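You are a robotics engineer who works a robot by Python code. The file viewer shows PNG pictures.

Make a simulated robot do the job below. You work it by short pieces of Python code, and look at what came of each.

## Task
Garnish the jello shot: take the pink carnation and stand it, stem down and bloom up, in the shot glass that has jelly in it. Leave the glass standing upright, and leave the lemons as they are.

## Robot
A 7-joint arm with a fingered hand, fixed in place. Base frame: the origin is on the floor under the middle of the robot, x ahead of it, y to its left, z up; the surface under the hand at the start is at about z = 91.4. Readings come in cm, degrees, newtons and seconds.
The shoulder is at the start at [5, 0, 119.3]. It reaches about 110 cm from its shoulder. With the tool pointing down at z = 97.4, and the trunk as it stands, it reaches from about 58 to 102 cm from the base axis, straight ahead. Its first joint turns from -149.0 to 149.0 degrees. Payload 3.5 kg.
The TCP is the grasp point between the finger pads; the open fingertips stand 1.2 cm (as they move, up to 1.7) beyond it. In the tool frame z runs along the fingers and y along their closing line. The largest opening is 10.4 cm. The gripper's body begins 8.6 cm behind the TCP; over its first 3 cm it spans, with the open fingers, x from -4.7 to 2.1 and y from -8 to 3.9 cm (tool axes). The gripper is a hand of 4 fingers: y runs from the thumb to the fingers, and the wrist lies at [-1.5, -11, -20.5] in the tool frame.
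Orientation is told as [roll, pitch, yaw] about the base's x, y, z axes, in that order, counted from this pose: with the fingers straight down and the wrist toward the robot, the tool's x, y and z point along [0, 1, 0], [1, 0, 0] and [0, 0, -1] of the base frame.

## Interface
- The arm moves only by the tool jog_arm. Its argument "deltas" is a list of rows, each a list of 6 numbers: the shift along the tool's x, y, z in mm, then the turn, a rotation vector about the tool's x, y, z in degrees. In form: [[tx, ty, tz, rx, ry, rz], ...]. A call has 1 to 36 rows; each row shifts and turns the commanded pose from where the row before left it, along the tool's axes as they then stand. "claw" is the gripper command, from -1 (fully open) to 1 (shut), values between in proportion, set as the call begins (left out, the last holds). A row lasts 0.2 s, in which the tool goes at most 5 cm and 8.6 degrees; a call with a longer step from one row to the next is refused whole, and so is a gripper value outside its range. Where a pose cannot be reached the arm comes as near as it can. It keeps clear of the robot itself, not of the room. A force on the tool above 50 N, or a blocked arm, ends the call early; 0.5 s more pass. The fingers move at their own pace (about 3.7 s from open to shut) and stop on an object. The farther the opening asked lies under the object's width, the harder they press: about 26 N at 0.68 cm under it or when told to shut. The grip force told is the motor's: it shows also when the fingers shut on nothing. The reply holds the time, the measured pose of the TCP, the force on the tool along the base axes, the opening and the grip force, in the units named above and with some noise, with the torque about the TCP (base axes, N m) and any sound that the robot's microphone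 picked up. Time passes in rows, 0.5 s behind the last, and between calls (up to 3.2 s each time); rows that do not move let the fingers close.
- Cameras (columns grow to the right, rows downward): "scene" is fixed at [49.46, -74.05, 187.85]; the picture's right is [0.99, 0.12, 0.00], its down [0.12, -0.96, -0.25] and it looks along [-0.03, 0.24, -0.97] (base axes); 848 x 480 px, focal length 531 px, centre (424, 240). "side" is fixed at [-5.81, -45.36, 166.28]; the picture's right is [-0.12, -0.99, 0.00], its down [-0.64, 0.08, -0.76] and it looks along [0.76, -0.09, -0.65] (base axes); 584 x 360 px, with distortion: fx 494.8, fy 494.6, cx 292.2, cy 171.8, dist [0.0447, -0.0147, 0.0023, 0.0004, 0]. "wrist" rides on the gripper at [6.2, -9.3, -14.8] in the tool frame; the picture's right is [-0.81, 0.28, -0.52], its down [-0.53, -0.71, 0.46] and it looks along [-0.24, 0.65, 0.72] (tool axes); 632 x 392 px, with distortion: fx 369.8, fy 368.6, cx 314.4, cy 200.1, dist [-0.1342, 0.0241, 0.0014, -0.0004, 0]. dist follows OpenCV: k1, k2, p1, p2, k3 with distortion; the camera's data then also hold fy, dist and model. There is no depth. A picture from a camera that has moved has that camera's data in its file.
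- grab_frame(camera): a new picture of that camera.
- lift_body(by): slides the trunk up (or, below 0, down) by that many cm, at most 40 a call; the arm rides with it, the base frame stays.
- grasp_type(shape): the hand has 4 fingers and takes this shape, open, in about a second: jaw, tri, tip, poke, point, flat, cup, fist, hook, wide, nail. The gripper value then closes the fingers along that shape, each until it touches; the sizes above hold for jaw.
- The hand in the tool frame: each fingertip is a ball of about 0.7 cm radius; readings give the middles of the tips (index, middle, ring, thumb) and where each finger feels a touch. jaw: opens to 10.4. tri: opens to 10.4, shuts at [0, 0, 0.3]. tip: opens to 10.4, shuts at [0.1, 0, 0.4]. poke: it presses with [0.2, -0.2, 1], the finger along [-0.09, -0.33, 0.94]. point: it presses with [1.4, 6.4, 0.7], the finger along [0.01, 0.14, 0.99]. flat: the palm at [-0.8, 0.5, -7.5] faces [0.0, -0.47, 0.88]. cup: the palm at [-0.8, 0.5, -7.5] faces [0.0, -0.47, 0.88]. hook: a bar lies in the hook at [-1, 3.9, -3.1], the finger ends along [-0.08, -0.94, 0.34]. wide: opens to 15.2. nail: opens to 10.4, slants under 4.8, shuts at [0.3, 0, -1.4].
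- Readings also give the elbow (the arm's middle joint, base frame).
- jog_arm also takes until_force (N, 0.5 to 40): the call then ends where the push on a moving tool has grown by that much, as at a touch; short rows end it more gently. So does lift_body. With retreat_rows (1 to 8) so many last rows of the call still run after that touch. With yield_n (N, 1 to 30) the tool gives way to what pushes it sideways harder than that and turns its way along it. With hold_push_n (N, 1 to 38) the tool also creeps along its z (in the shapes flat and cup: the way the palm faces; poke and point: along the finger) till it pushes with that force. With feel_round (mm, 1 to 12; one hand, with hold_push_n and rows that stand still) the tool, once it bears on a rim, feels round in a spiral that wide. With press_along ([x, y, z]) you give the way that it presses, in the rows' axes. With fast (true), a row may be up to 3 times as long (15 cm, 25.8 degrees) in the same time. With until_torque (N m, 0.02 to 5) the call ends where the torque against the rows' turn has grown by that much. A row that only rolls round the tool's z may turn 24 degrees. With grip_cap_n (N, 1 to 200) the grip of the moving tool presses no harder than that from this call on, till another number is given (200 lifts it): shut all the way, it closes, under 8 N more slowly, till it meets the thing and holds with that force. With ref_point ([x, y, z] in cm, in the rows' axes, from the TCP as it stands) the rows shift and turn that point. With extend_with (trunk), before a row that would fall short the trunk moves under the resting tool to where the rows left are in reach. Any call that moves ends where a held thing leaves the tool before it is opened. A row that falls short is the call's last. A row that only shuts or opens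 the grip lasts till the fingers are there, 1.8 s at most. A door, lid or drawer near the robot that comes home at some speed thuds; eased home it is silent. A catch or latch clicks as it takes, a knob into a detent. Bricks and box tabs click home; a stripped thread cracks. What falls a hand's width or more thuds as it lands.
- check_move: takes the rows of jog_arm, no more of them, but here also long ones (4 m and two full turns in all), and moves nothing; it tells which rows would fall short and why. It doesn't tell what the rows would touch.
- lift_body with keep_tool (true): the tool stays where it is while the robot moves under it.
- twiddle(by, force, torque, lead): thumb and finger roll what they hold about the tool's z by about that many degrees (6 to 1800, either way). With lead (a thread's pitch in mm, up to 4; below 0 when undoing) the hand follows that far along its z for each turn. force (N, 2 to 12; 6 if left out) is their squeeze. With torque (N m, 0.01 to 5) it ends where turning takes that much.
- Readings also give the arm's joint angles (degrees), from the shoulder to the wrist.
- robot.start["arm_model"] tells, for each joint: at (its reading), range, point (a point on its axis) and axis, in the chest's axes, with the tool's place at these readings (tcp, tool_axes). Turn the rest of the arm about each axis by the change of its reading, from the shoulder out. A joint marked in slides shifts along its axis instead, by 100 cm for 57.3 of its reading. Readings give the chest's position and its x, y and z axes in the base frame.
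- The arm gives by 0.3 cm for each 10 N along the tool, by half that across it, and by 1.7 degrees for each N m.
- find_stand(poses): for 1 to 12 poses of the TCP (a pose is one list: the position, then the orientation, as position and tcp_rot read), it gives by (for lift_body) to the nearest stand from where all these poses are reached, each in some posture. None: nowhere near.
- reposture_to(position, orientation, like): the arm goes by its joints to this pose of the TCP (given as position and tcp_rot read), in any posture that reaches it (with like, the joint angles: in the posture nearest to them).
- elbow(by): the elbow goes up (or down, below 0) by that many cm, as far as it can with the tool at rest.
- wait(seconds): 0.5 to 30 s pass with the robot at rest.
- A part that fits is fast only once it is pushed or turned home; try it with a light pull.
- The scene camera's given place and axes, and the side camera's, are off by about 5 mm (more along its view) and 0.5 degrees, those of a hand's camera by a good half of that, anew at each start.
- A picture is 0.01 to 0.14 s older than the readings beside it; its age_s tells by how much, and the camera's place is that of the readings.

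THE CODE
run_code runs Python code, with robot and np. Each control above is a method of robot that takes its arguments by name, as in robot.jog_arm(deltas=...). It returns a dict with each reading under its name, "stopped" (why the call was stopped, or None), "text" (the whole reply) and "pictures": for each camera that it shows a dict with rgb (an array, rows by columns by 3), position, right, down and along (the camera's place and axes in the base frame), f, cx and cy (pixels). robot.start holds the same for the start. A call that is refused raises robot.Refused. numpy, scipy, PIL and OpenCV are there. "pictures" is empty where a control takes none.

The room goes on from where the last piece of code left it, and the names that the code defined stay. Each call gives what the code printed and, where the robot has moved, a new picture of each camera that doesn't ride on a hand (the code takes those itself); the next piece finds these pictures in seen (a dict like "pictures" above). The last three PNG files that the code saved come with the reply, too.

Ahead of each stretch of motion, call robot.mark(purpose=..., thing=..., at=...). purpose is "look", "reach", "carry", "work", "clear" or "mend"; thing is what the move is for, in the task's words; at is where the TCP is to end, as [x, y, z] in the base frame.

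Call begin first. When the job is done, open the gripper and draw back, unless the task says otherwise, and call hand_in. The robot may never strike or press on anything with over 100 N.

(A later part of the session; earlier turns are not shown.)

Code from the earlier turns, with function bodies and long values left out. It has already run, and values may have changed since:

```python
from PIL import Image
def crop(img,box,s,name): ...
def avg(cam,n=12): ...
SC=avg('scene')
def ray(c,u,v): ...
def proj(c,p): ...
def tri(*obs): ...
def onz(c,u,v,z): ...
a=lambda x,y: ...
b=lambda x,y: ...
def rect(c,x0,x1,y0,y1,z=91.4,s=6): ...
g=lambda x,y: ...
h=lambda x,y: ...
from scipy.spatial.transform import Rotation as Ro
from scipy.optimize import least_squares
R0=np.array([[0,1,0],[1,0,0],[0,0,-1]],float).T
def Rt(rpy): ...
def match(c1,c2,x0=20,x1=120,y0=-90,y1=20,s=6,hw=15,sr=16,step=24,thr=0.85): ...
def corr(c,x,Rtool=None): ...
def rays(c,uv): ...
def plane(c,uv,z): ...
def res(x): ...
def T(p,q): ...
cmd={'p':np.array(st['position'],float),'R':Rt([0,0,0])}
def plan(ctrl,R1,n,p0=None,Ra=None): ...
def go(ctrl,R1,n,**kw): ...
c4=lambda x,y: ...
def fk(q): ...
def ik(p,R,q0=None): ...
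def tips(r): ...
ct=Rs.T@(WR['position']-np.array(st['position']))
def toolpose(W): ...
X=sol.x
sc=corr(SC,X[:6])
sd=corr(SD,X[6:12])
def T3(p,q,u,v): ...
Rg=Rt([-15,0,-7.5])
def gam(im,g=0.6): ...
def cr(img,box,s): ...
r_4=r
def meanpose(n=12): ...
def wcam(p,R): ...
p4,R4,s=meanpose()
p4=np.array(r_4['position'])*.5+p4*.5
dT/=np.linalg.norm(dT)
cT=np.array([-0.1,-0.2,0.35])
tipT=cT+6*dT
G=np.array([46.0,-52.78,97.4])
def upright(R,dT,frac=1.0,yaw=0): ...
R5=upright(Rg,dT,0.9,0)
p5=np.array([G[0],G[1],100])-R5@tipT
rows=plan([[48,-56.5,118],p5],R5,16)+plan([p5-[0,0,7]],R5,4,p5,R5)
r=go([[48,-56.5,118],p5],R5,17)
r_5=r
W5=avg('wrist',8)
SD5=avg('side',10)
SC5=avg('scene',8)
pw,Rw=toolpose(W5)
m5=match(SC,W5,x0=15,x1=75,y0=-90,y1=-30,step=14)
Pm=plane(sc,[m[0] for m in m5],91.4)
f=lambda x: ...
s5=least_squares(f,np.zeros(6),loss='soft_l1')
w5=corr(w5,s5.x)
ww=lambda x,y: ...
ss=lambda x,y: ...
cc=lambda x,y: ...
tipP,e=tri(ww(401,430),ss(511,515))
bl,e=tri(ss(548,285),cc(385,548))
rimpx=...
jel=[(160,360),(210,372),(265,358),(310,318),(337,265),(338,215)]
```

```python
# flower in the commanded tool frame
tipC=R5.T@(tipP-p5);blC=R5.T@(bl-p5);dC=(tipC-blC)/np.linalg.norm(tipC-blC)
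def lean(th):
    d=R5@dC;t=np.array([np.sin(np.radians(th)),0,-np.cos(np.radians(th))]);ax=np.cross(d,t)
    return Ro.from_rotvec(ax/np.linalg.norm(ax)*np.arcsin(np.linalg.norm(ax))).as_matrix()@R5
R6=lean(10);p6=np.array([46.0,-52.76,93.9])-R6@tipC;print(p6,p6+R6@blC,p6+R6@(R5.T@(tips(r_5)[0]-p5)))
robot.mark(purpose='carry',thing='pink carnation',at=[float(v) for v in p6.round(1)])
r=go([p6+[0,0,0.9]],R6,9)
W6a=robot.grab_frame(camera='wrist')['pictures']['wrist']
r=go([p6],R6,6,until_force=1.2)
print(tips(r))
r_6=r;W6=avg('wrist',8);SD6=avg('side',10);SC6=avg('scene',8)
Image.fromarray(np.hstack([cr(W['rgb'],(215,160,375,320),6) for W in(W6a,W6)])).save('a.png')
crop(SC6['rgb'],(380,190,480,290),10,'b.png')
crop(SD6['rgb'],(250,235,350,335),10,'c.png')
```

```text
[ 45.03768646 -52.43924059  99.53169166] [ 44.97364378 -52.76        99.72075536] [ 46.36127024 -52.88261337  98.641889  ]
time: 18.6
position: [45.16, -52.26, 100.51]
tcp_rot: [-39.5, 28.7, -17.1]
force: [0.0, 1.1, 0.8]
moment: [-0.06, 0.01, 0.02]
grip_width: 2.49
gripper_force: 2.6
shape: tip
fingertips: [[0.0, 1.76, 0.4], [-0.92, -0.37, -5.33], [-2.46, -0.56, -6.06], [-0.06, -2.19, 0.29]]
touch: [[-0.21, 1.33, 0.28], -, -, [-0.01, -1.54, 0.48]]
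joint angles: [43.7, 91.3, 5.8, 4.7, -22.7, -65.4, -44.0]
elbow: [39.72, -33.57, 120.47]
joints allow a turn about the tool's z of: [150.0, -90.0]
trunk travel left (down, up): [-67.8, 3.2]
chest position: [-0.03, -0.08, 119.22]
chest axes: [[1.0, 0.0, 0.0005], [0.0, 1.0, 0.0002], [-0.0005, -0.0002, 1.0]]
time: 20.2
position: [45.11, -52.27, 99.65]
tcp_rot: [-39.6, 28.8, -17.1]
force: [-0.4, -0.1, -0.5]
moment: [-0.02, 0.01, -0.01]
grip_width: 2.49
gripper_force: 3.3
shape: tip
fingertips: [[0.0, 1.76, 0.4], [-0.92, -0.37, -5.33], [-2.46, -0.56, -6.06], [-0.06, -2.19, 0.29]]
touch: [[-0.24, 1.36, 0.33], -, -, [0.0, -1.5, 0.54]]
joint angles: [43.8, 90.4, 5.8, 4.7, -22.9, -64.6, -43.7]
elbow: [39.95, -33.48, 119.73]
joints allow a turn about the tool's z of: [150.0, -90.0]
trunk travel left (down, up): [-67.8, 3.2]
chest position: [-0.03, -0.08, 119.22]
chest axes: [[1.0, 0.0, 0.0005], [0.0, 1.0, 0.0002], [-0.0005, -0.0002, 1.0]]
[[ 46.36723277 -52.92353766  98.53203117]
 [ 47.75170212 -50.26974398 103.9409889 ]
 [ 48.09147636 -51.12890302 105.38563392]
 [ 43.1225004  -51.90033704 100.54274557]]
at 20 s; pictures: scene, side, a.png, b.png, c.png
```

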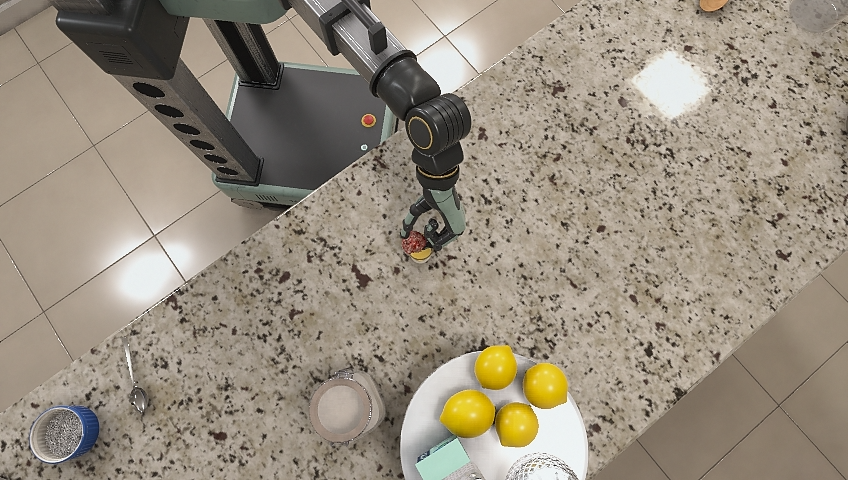

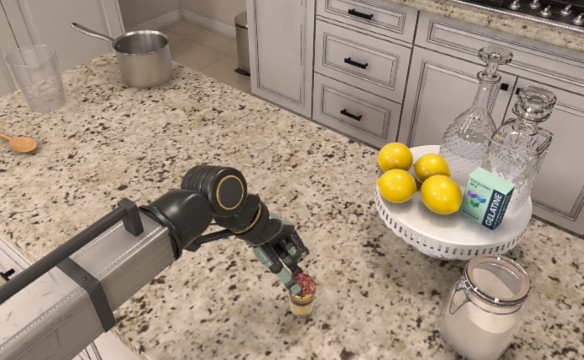

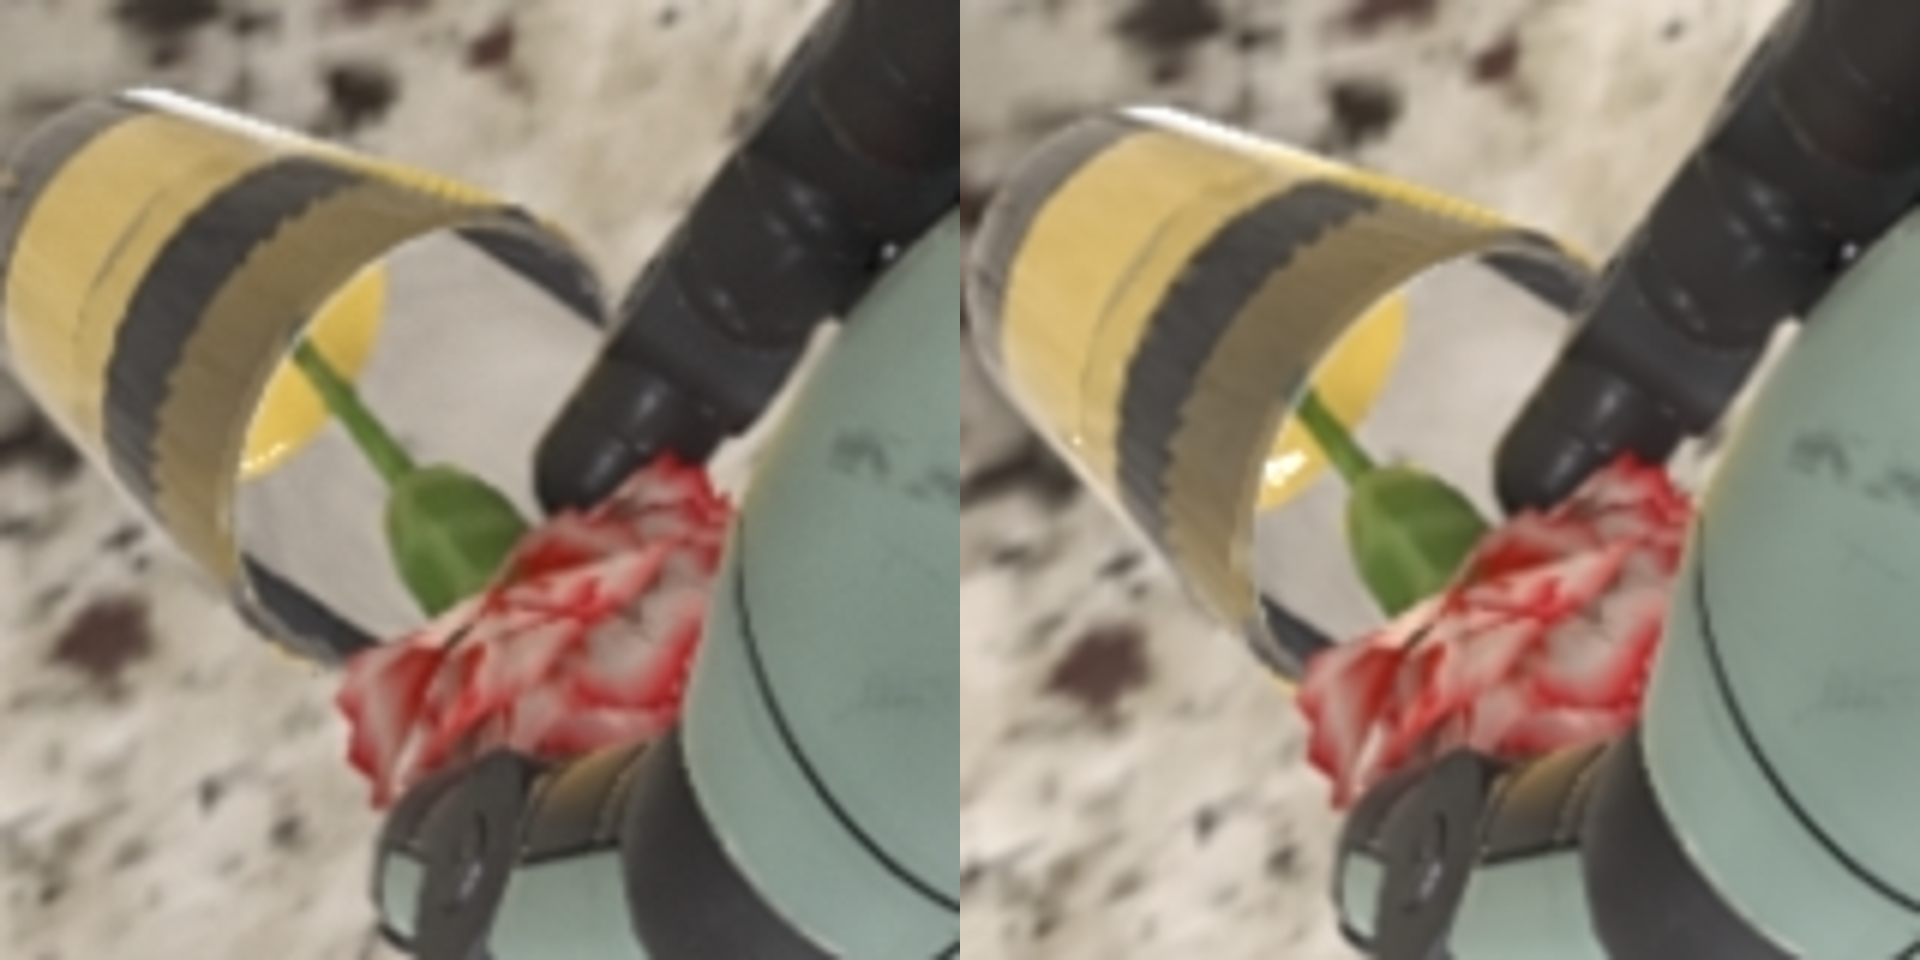

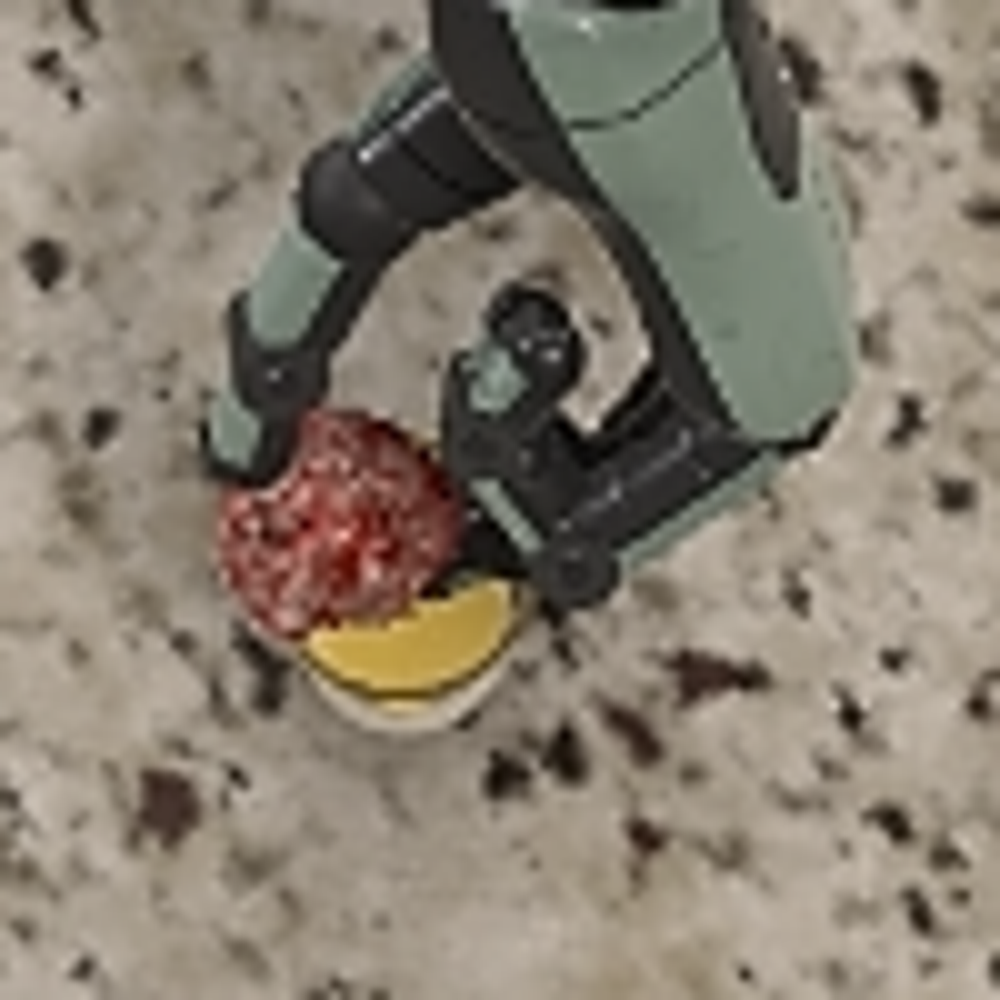

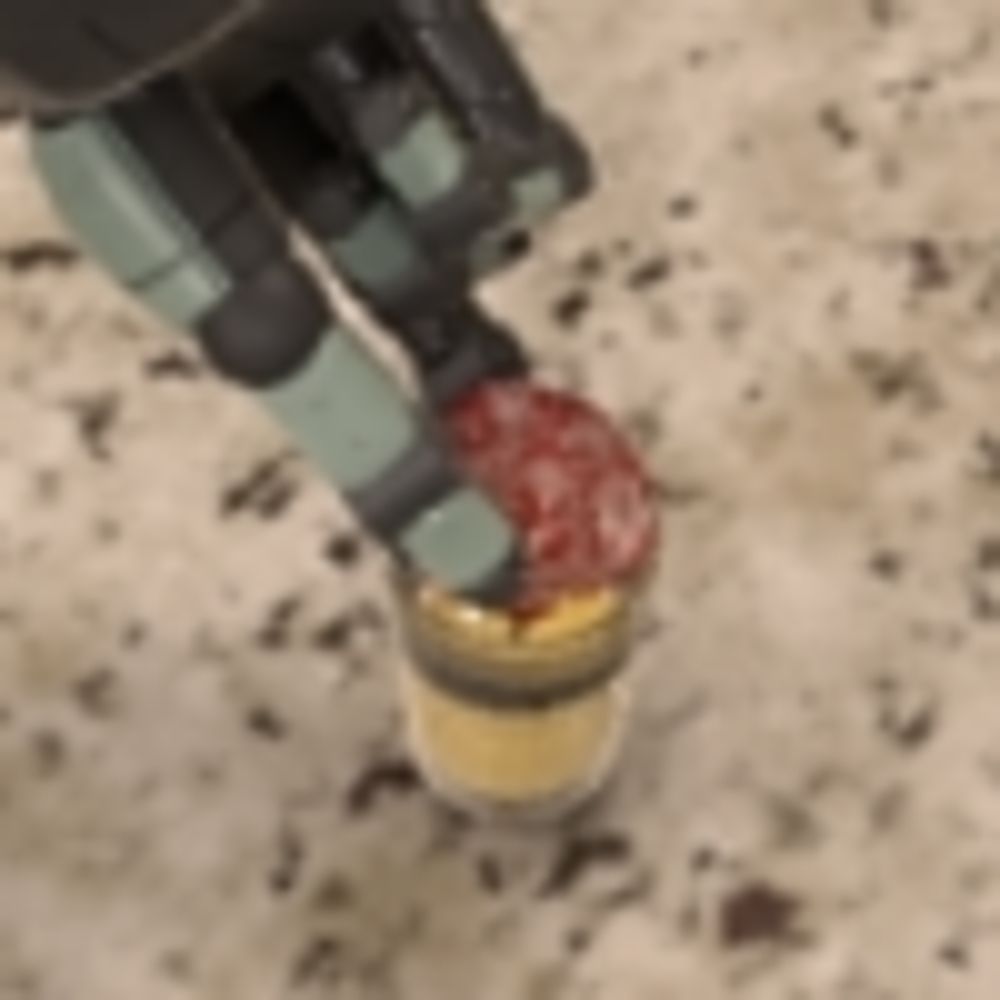

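```python
p7=p6+[0.2,0.05,0.4]
robot.mark(purpose='clear',thing='pink carnation',at=[float(v) for v in p7.round(1)])
r=go([p7],R6,3,claw=0.33)
print(tips(r))
r_7=r;W7=avg('wrist',8);SD7=avg('side',10);SC7=avg('scene',8)
Image.fromarray(np.hstack([cr(W['rgb'],(215,160,375,340),6) for W in(W6,W7)])).save('a.png')
crop(SC7['rgb'],(380,190,480,290),10,'b.png')
crop(SD7['rgb'],(250,235,350,335),10,'c.png')
```

```text
time: 21.3
position: [45.26, -52.2, 100.05]
tcp_rot: [-39.5, 28.9, -17.1]
force: [0.8, -0.5, -0.1]
moment: [-0.02, 0.02, 0.06]
grip_width: 3.34
gripper_force: 0.0
shape: tip
fingertips: [[-0.06, 2.25, 0.48], [-0.89, -0.4, -5.15], [-2.54, -0.7, -5.82], [-0.03, -2.45, 0.34]]
joint angles: [43.7, 90.8, 5.8, 4.8, -22.8, -65.0, -43.8]
elbow: [40.07, -33.64, 120.01]
joints allow a turn about the tool's z of: [150.0, -90.0]
trunk travel left (down, up): [-67.8, 3.2]
chest position: [-0.03, -0.08, 119.22]
chest axes: [[1.0, 0.0, 0.0005], [0.0, 1.0, 0.0002], [-0.0005, -0.0002, 1.0]]
[[ 46.88587137 -53.06806113  98.6717721 ]
 [ 47.7836784  -50.26757979 104.21790109]
 [ 48.00719751 -51.22252691 105.73431633]
 [ 43.0271624  -51.76357814 101.02106757]]
at 23 s; pictures: scene, side, a.png, b.png, c.png
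```

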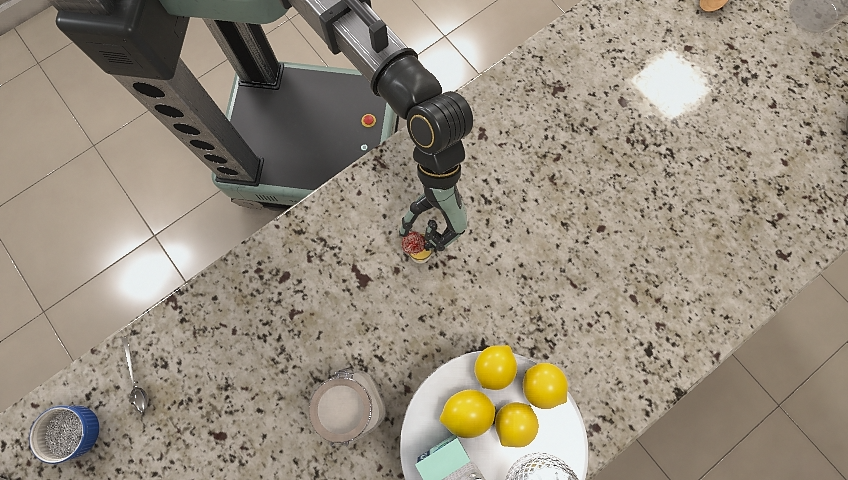

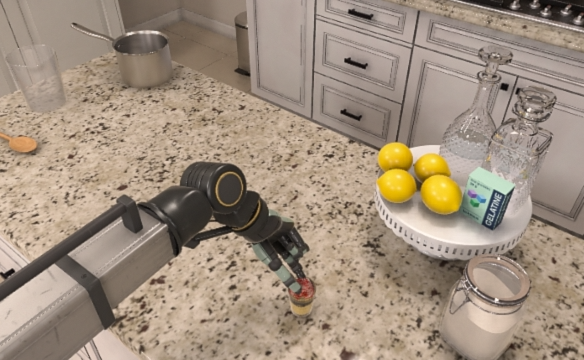

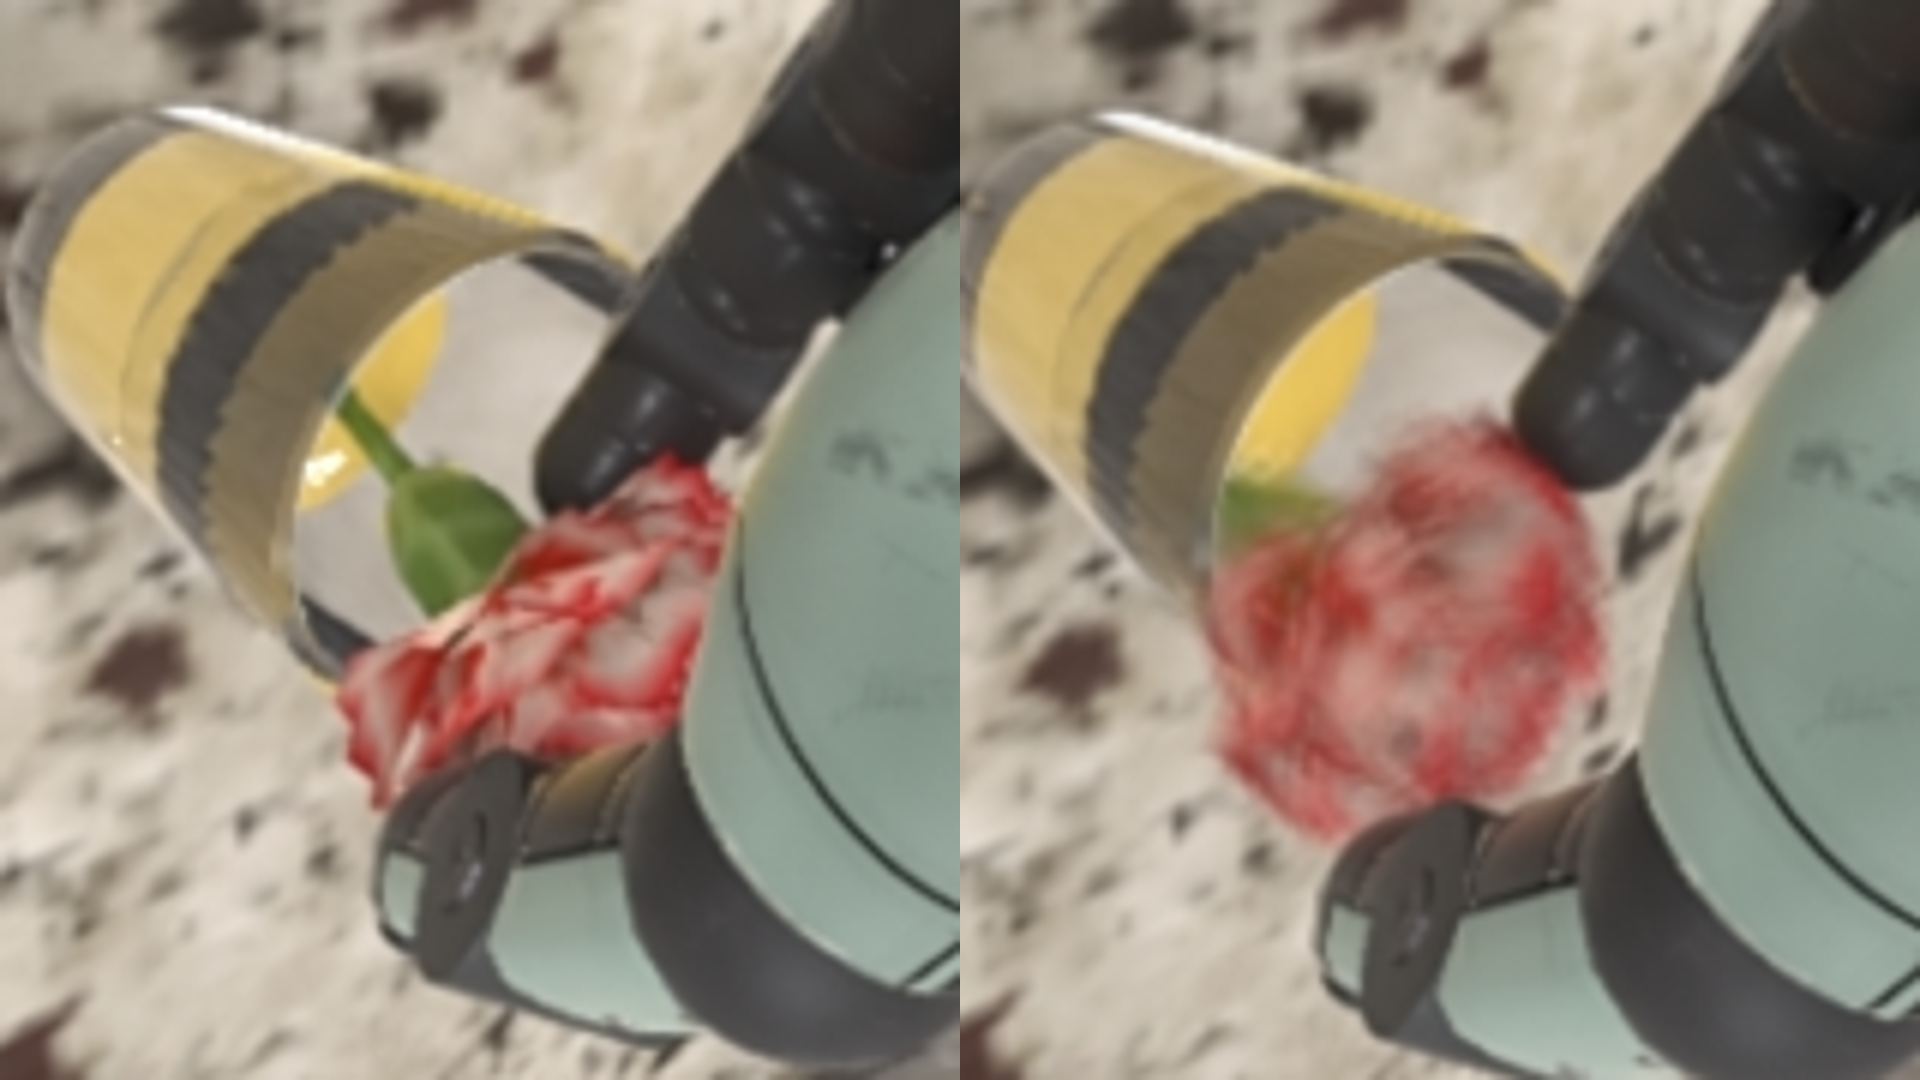

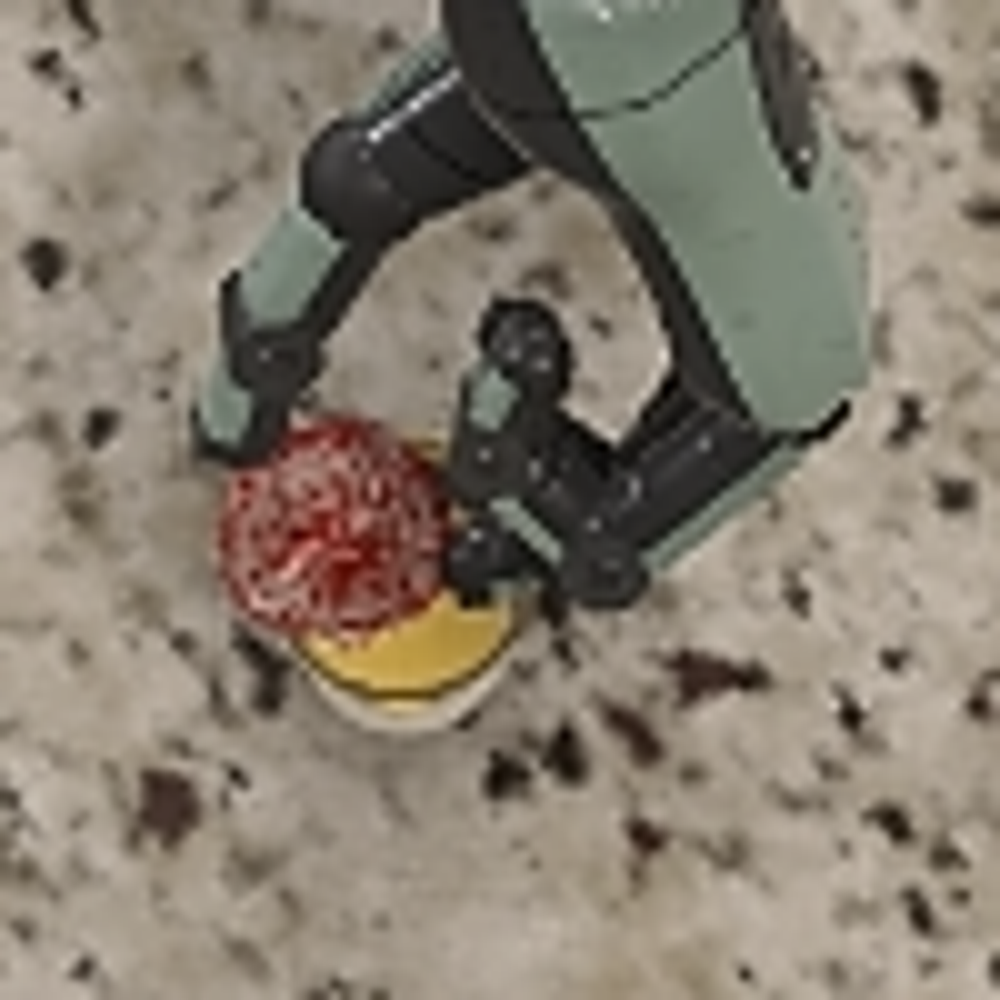

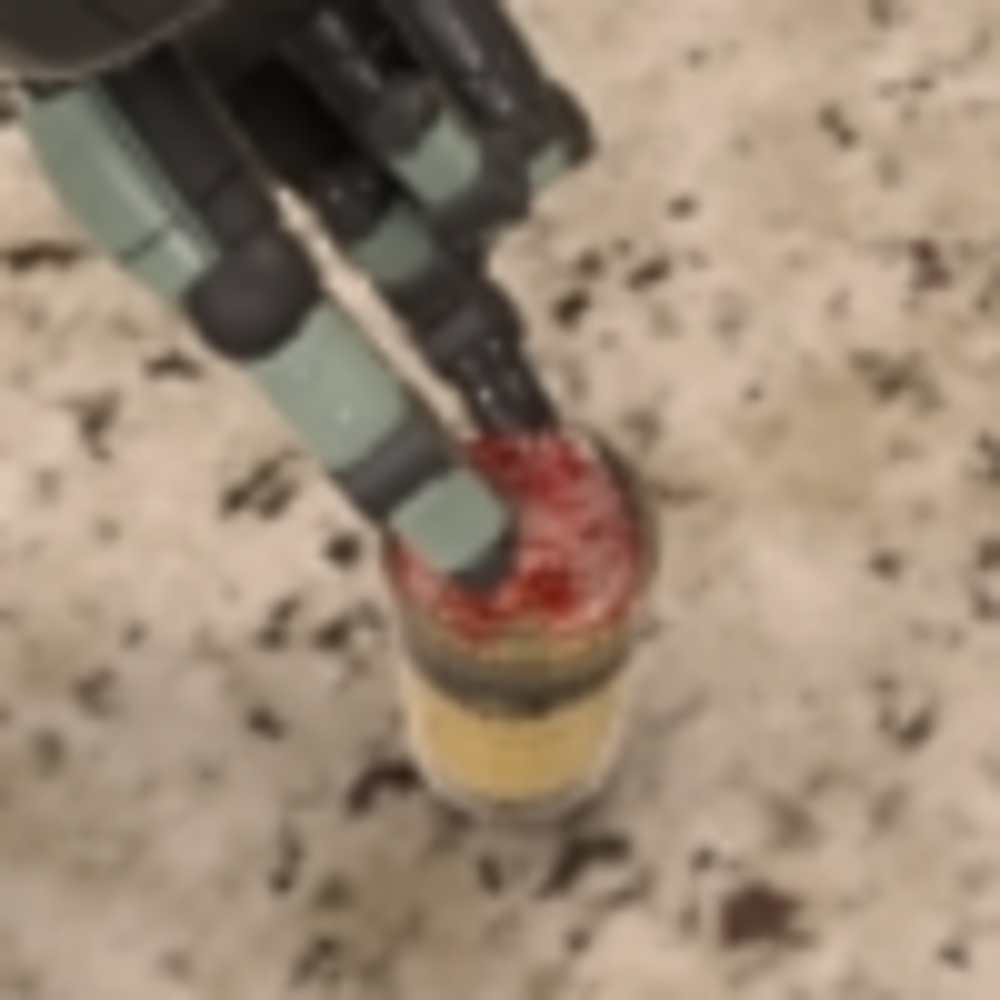

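```python
W8=avg('wrist',6);SD8=avg('side',8);SC8=avg('scene',6)
bl8,e=tri((sc,380+33.6-.5,190+52.8-.5),(sd,250+51.4-.5,235+53.5-.5));print(bl8,e,np.linalg.norm(bl8-tips(r_7)[0]))
crop(W8['rgb'],(205,160,375,330),6,'a.png')
print(np.abs(SC8['rgb'][230:256,400:428].astype(float)-SC7['rgb'][230:256,400:428]).mean())
p9=p7+[2.5,7,14]
print(robot.check_move(deltas=plan([p7+[2.5,0.3,4],p9],R6,10))['text'])
```

```text
[ 44.87 -52.56  98.69] [0.02, 0.02] 2.0789891186606115
0.3269230769230769
every row is in reach
fingertips at the last pose, as now bent (base frame): [[49.7, -46.1, 112.5], [50.1, -43.6, 117.9], [50.4, -44.4, 119.5], [45.5, -44.8, 115.1]]
at 23 s; pictures: scene, side, a.png
```

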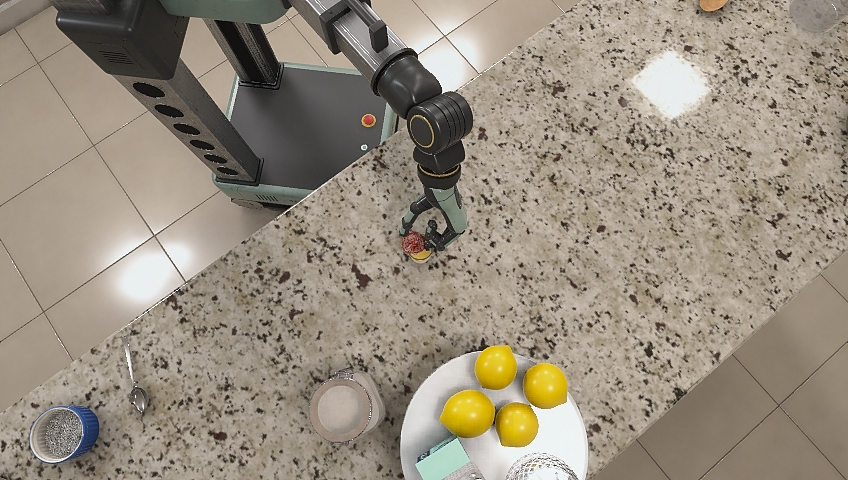

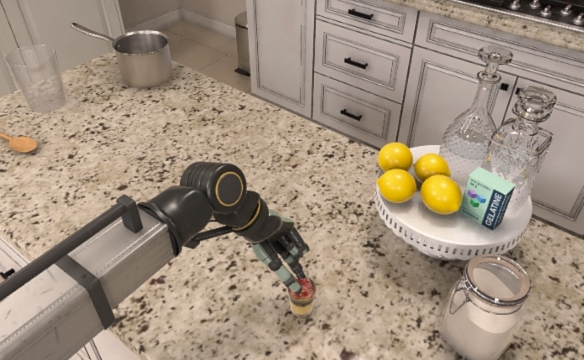

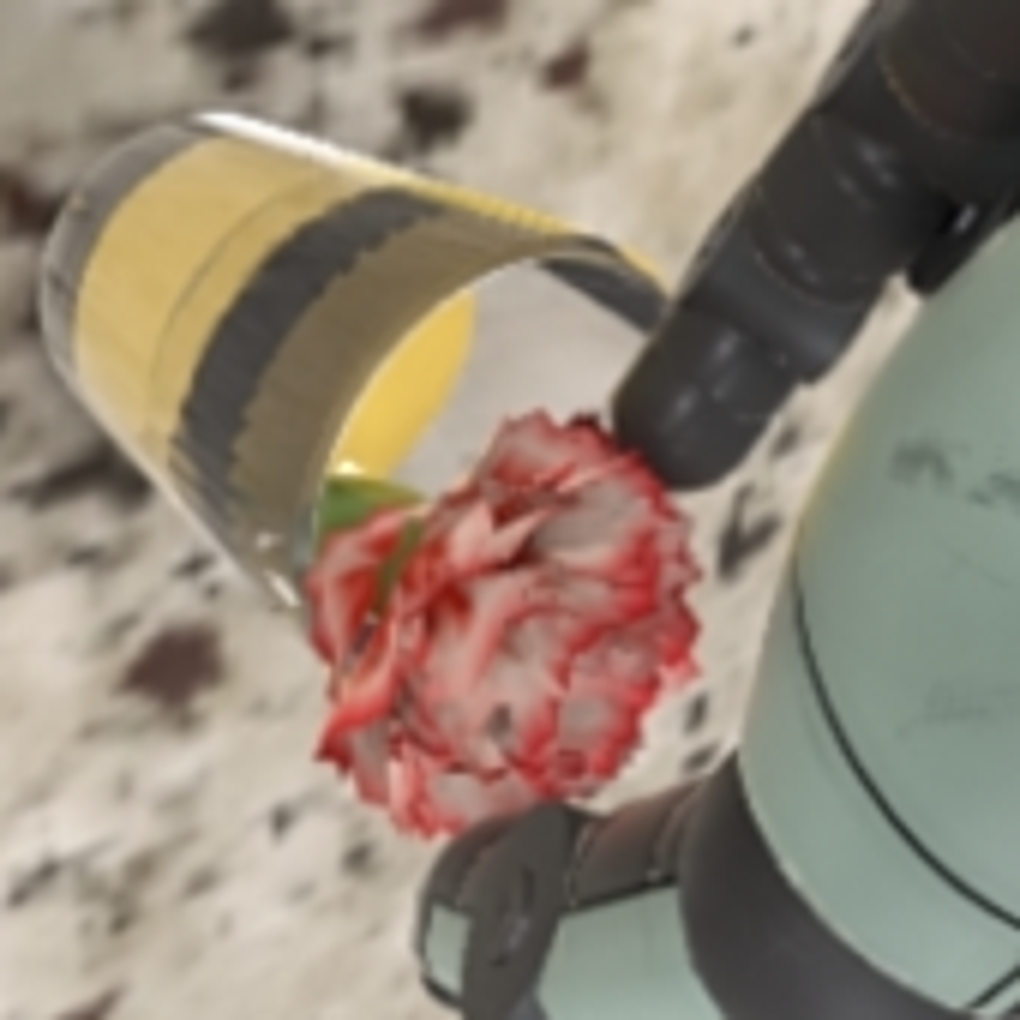

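```python
steps=np.array([[.4,0,.35],[.55,0,.5],[.6,.1,.9],[.5,.4,1.5],[.3,.9,2.1],[.15,1.3,2.4],[0,1.5,2.3],[0,1.4,1.9],[0,1.0,1.3],[0,.4,.5]])
p9=p7+steps.sum(0)
robot.mark(purpose='clear',thing='pink carnation',at=[float(v) for v in p9.round(1)])
r=robot.jog_arm(deltas=[[float(v) for v in R6.T@s*10]+[0,0,0] for s in steps],claw=-1);cmd['p']=p9;print(r['text'])
SD9=avg('side',8);SC9=avg('scene',8);W9=avg('wrist',4)
SD9=avg('side',8);SC9=avg('scene',8)
crop(W9['rgb'],(0,0,400,300),3,'a.png')
Image.fromarray(np.hstack([cr(SC9['rgb'],(385,210,455,280),12),cr(SD9['rgb'],(267,260,337,330),12)])).save('b.png')
Image.fromarray(np.hstack([cr(W['rgb'],(300,220,600,480),3) for W in(SC,SC9)])).save('c.png')
```

```text
time: 26.2
position: [47.8, -45.32, 113.78]
tcp_rot: [-39.5, 28.9, -17.1]
force: [-0.5, 0.7, -0.3]
moment: [-0.01, -0.01, -0.02]
grip_width: 9.98
gripper_force: 0.0
shape: tip
fingertips: [[-0.04, 5.35, 0.45], [-0.87, -0.47, -4.62], [-2.5, -0.71, -5.62], [0.03, -5.97, 0.22]]
joint angles: [36.8, 104.6, 5.6, 4.6, -24.0, -80.4, -43.0]
elbow: [41.99, -27.51, 131.23]
joints allow a turn about the tool's z of: [130.0, -20.0]
trunk travel left (down, up): [-67.8, 3.2]
chest position: [-0.06, -0.01, 119.2]
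chest axes: [[1.0, 0.0, 0.0005], [0.0, 1.0, 0.0002], [-0.0005, -0.0002, 1.0]]
at 26 s; pictures: scene, side, a.png, b.png, c.png
```

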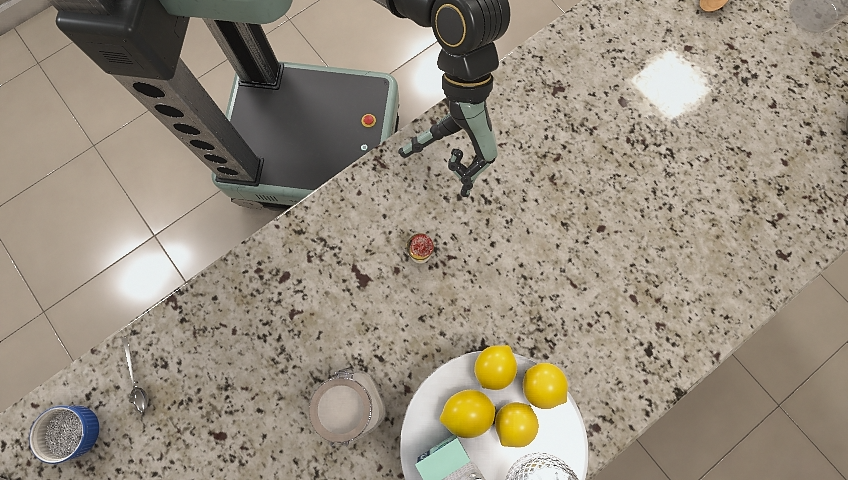

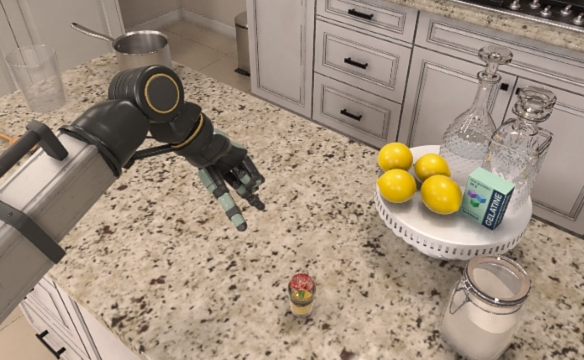

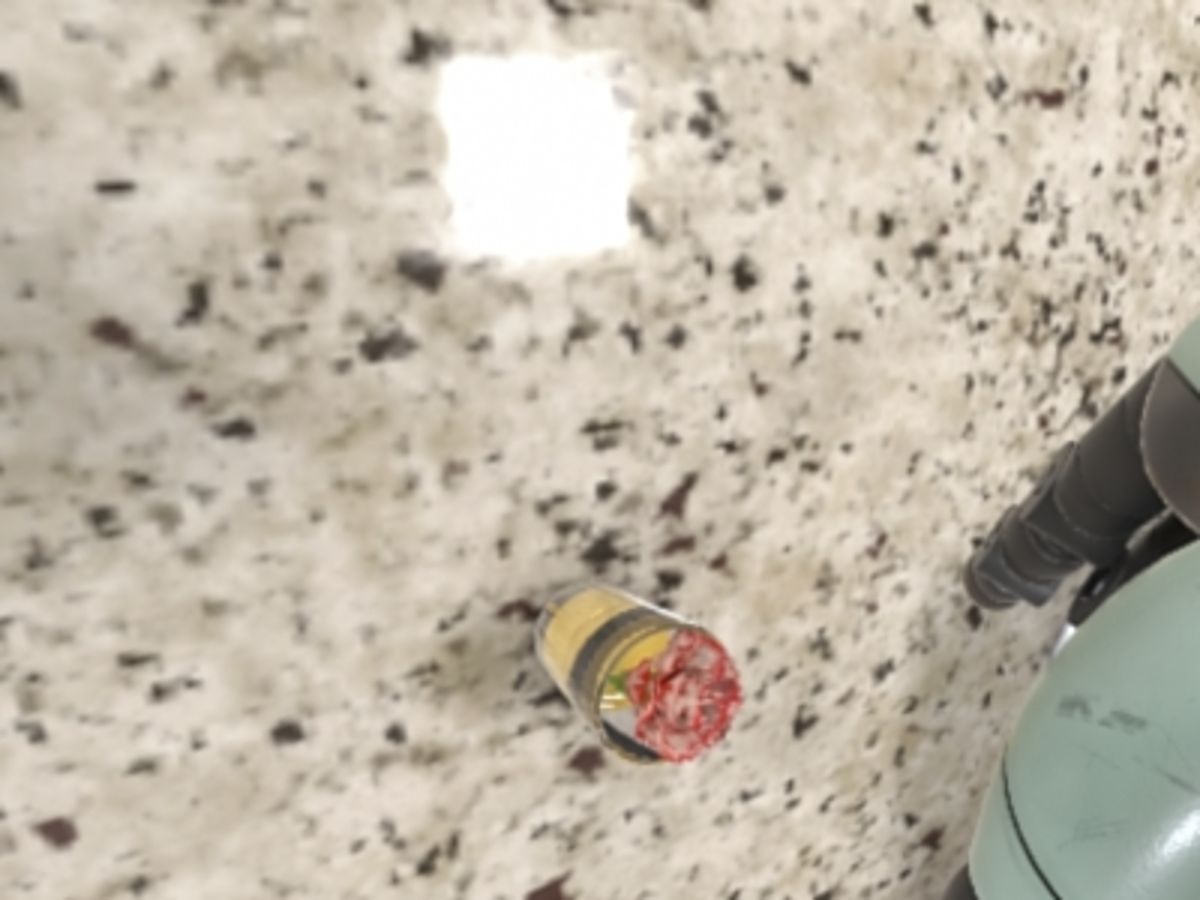

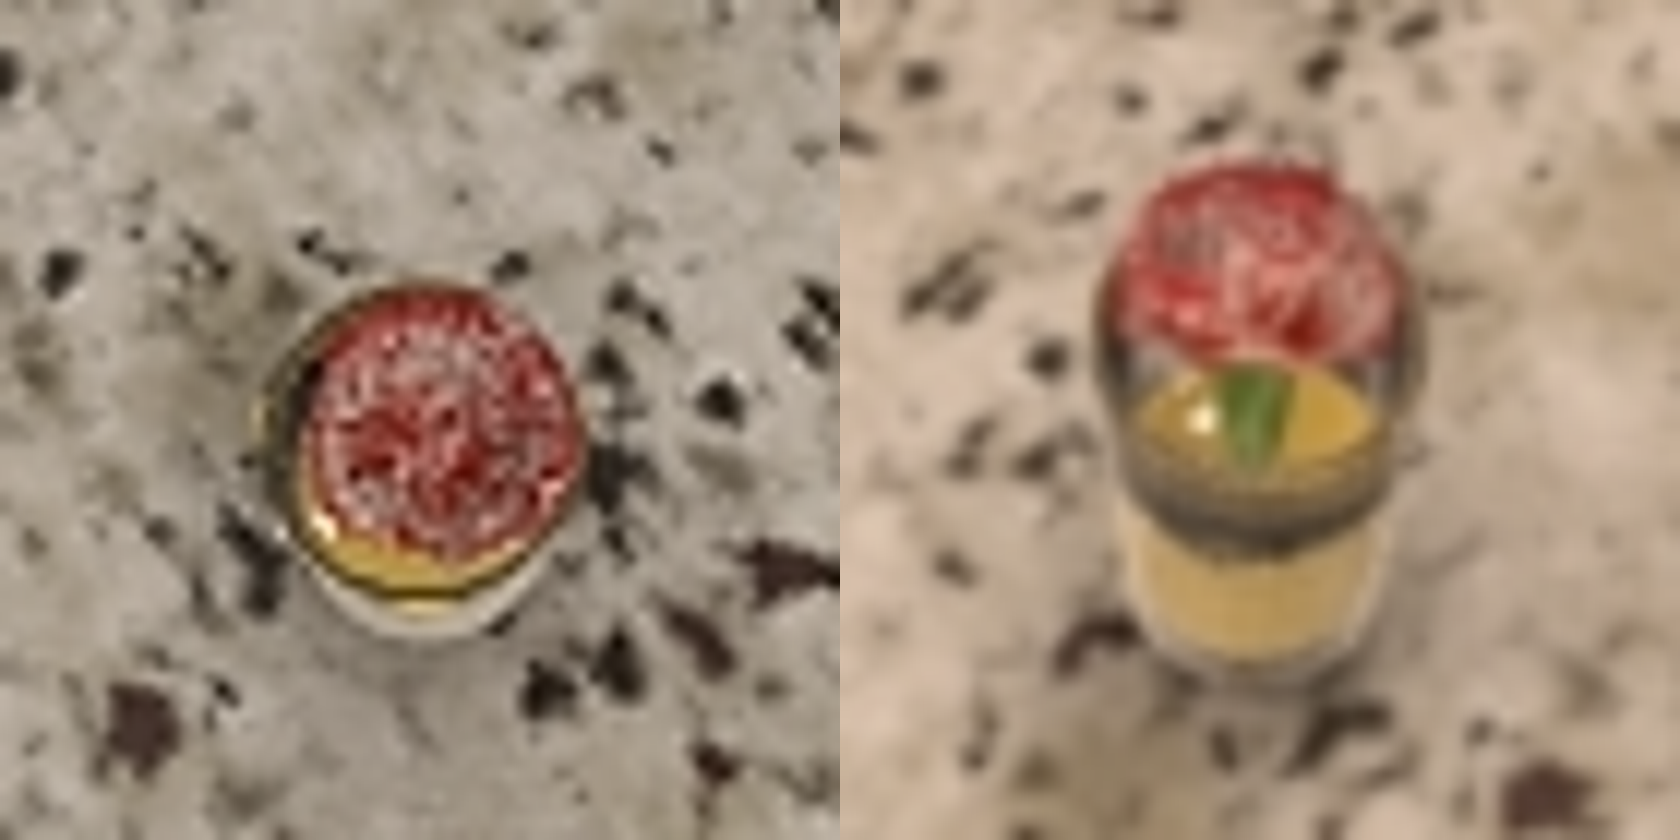

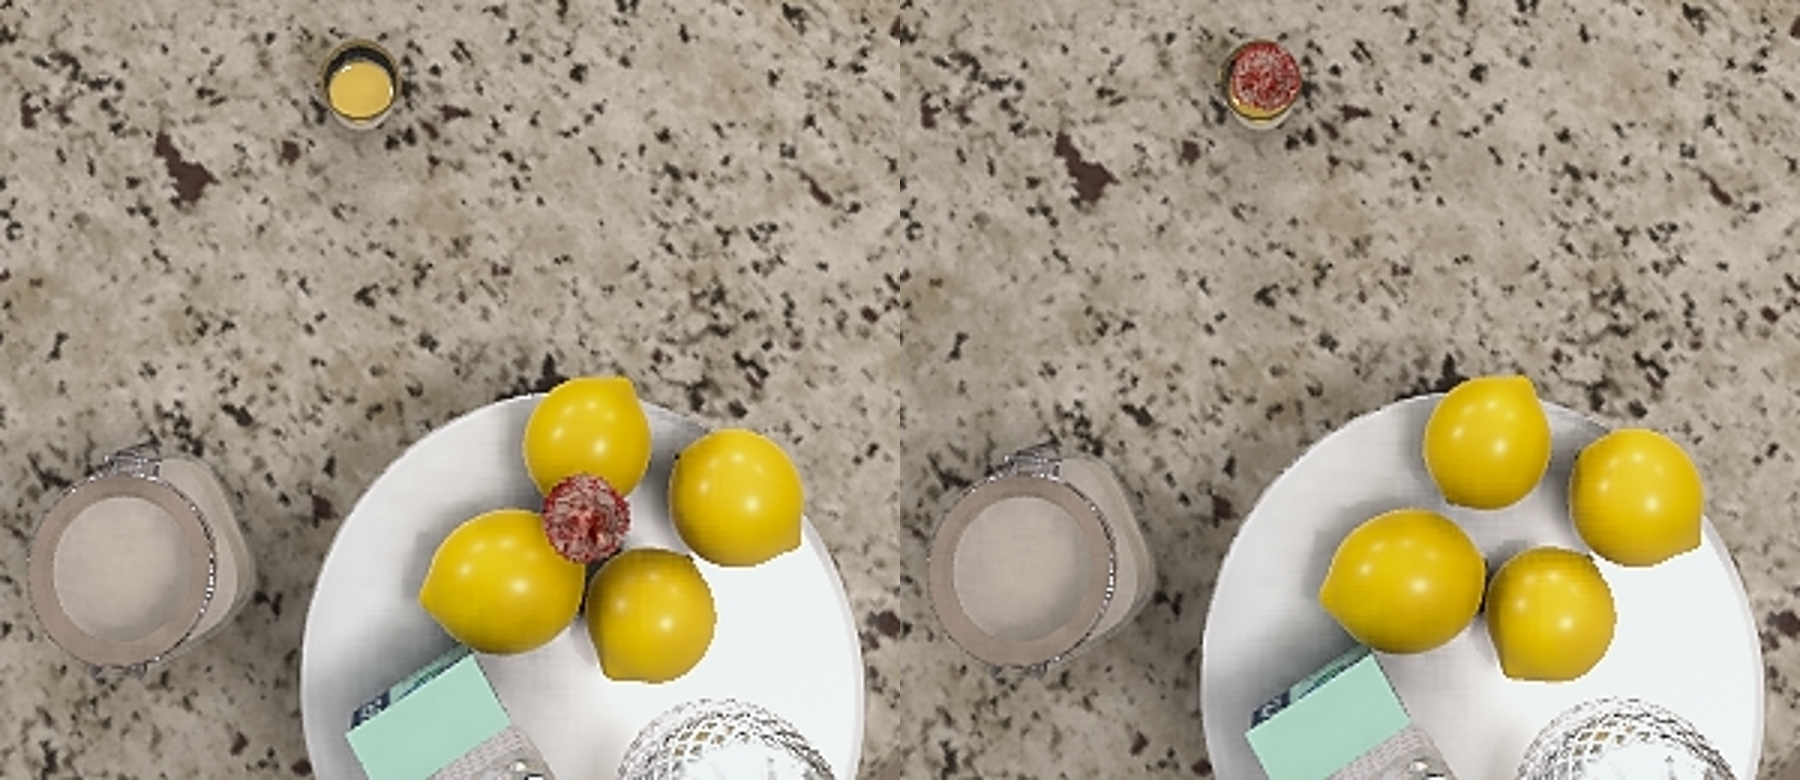

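```python
w9=corr(W9,X[12:18],toolpose(W9)[1])
B,e=tri((sc,385+443/12-.5,210+422/12-.5),(sd,267+(1260-840)/12-.5,260+262/12-.5),(w9,686/3-.5,696/3-.5));print('bloom',B,e)
Cb,e=tri((sd,267+(1250-840)/12-.5,260+455/12-.5),(w9,610/3-.5,682/3-.5));print('calyx',Cb,e)
v=B-Cb;print('lean',np.degrees(np.arccos(v[2]/np.linalg.norm(v))))
W10=avg('wrist',4);crop(W10['rgb'],(170,185,260,265),11,'a.png')
```

```text
bloom [ 46.31 -52.74  98.34] [0.02, 0.17, 0.18]
calyx [ 45.23 -52.43  95.34] [0.25, 0.25]
lean 20.532771786488524
at 26 s; pictures: a.png
```

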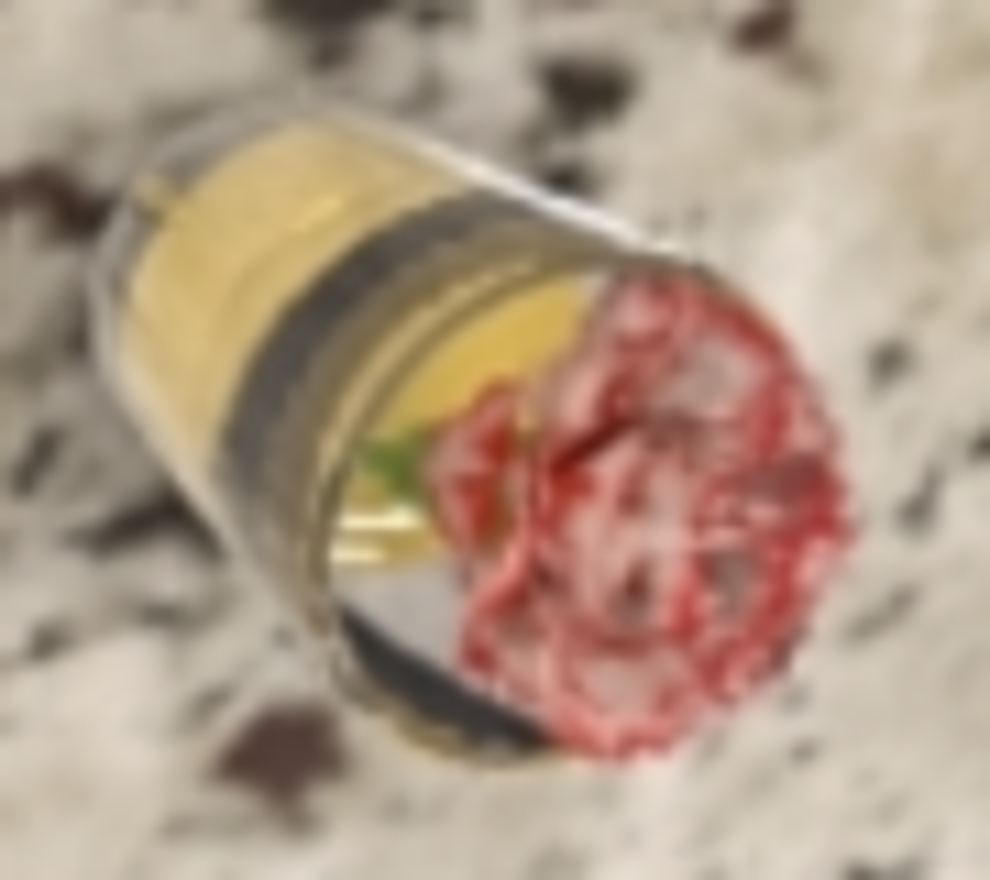

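Request:
hand_in()

```text
Handed in.
```

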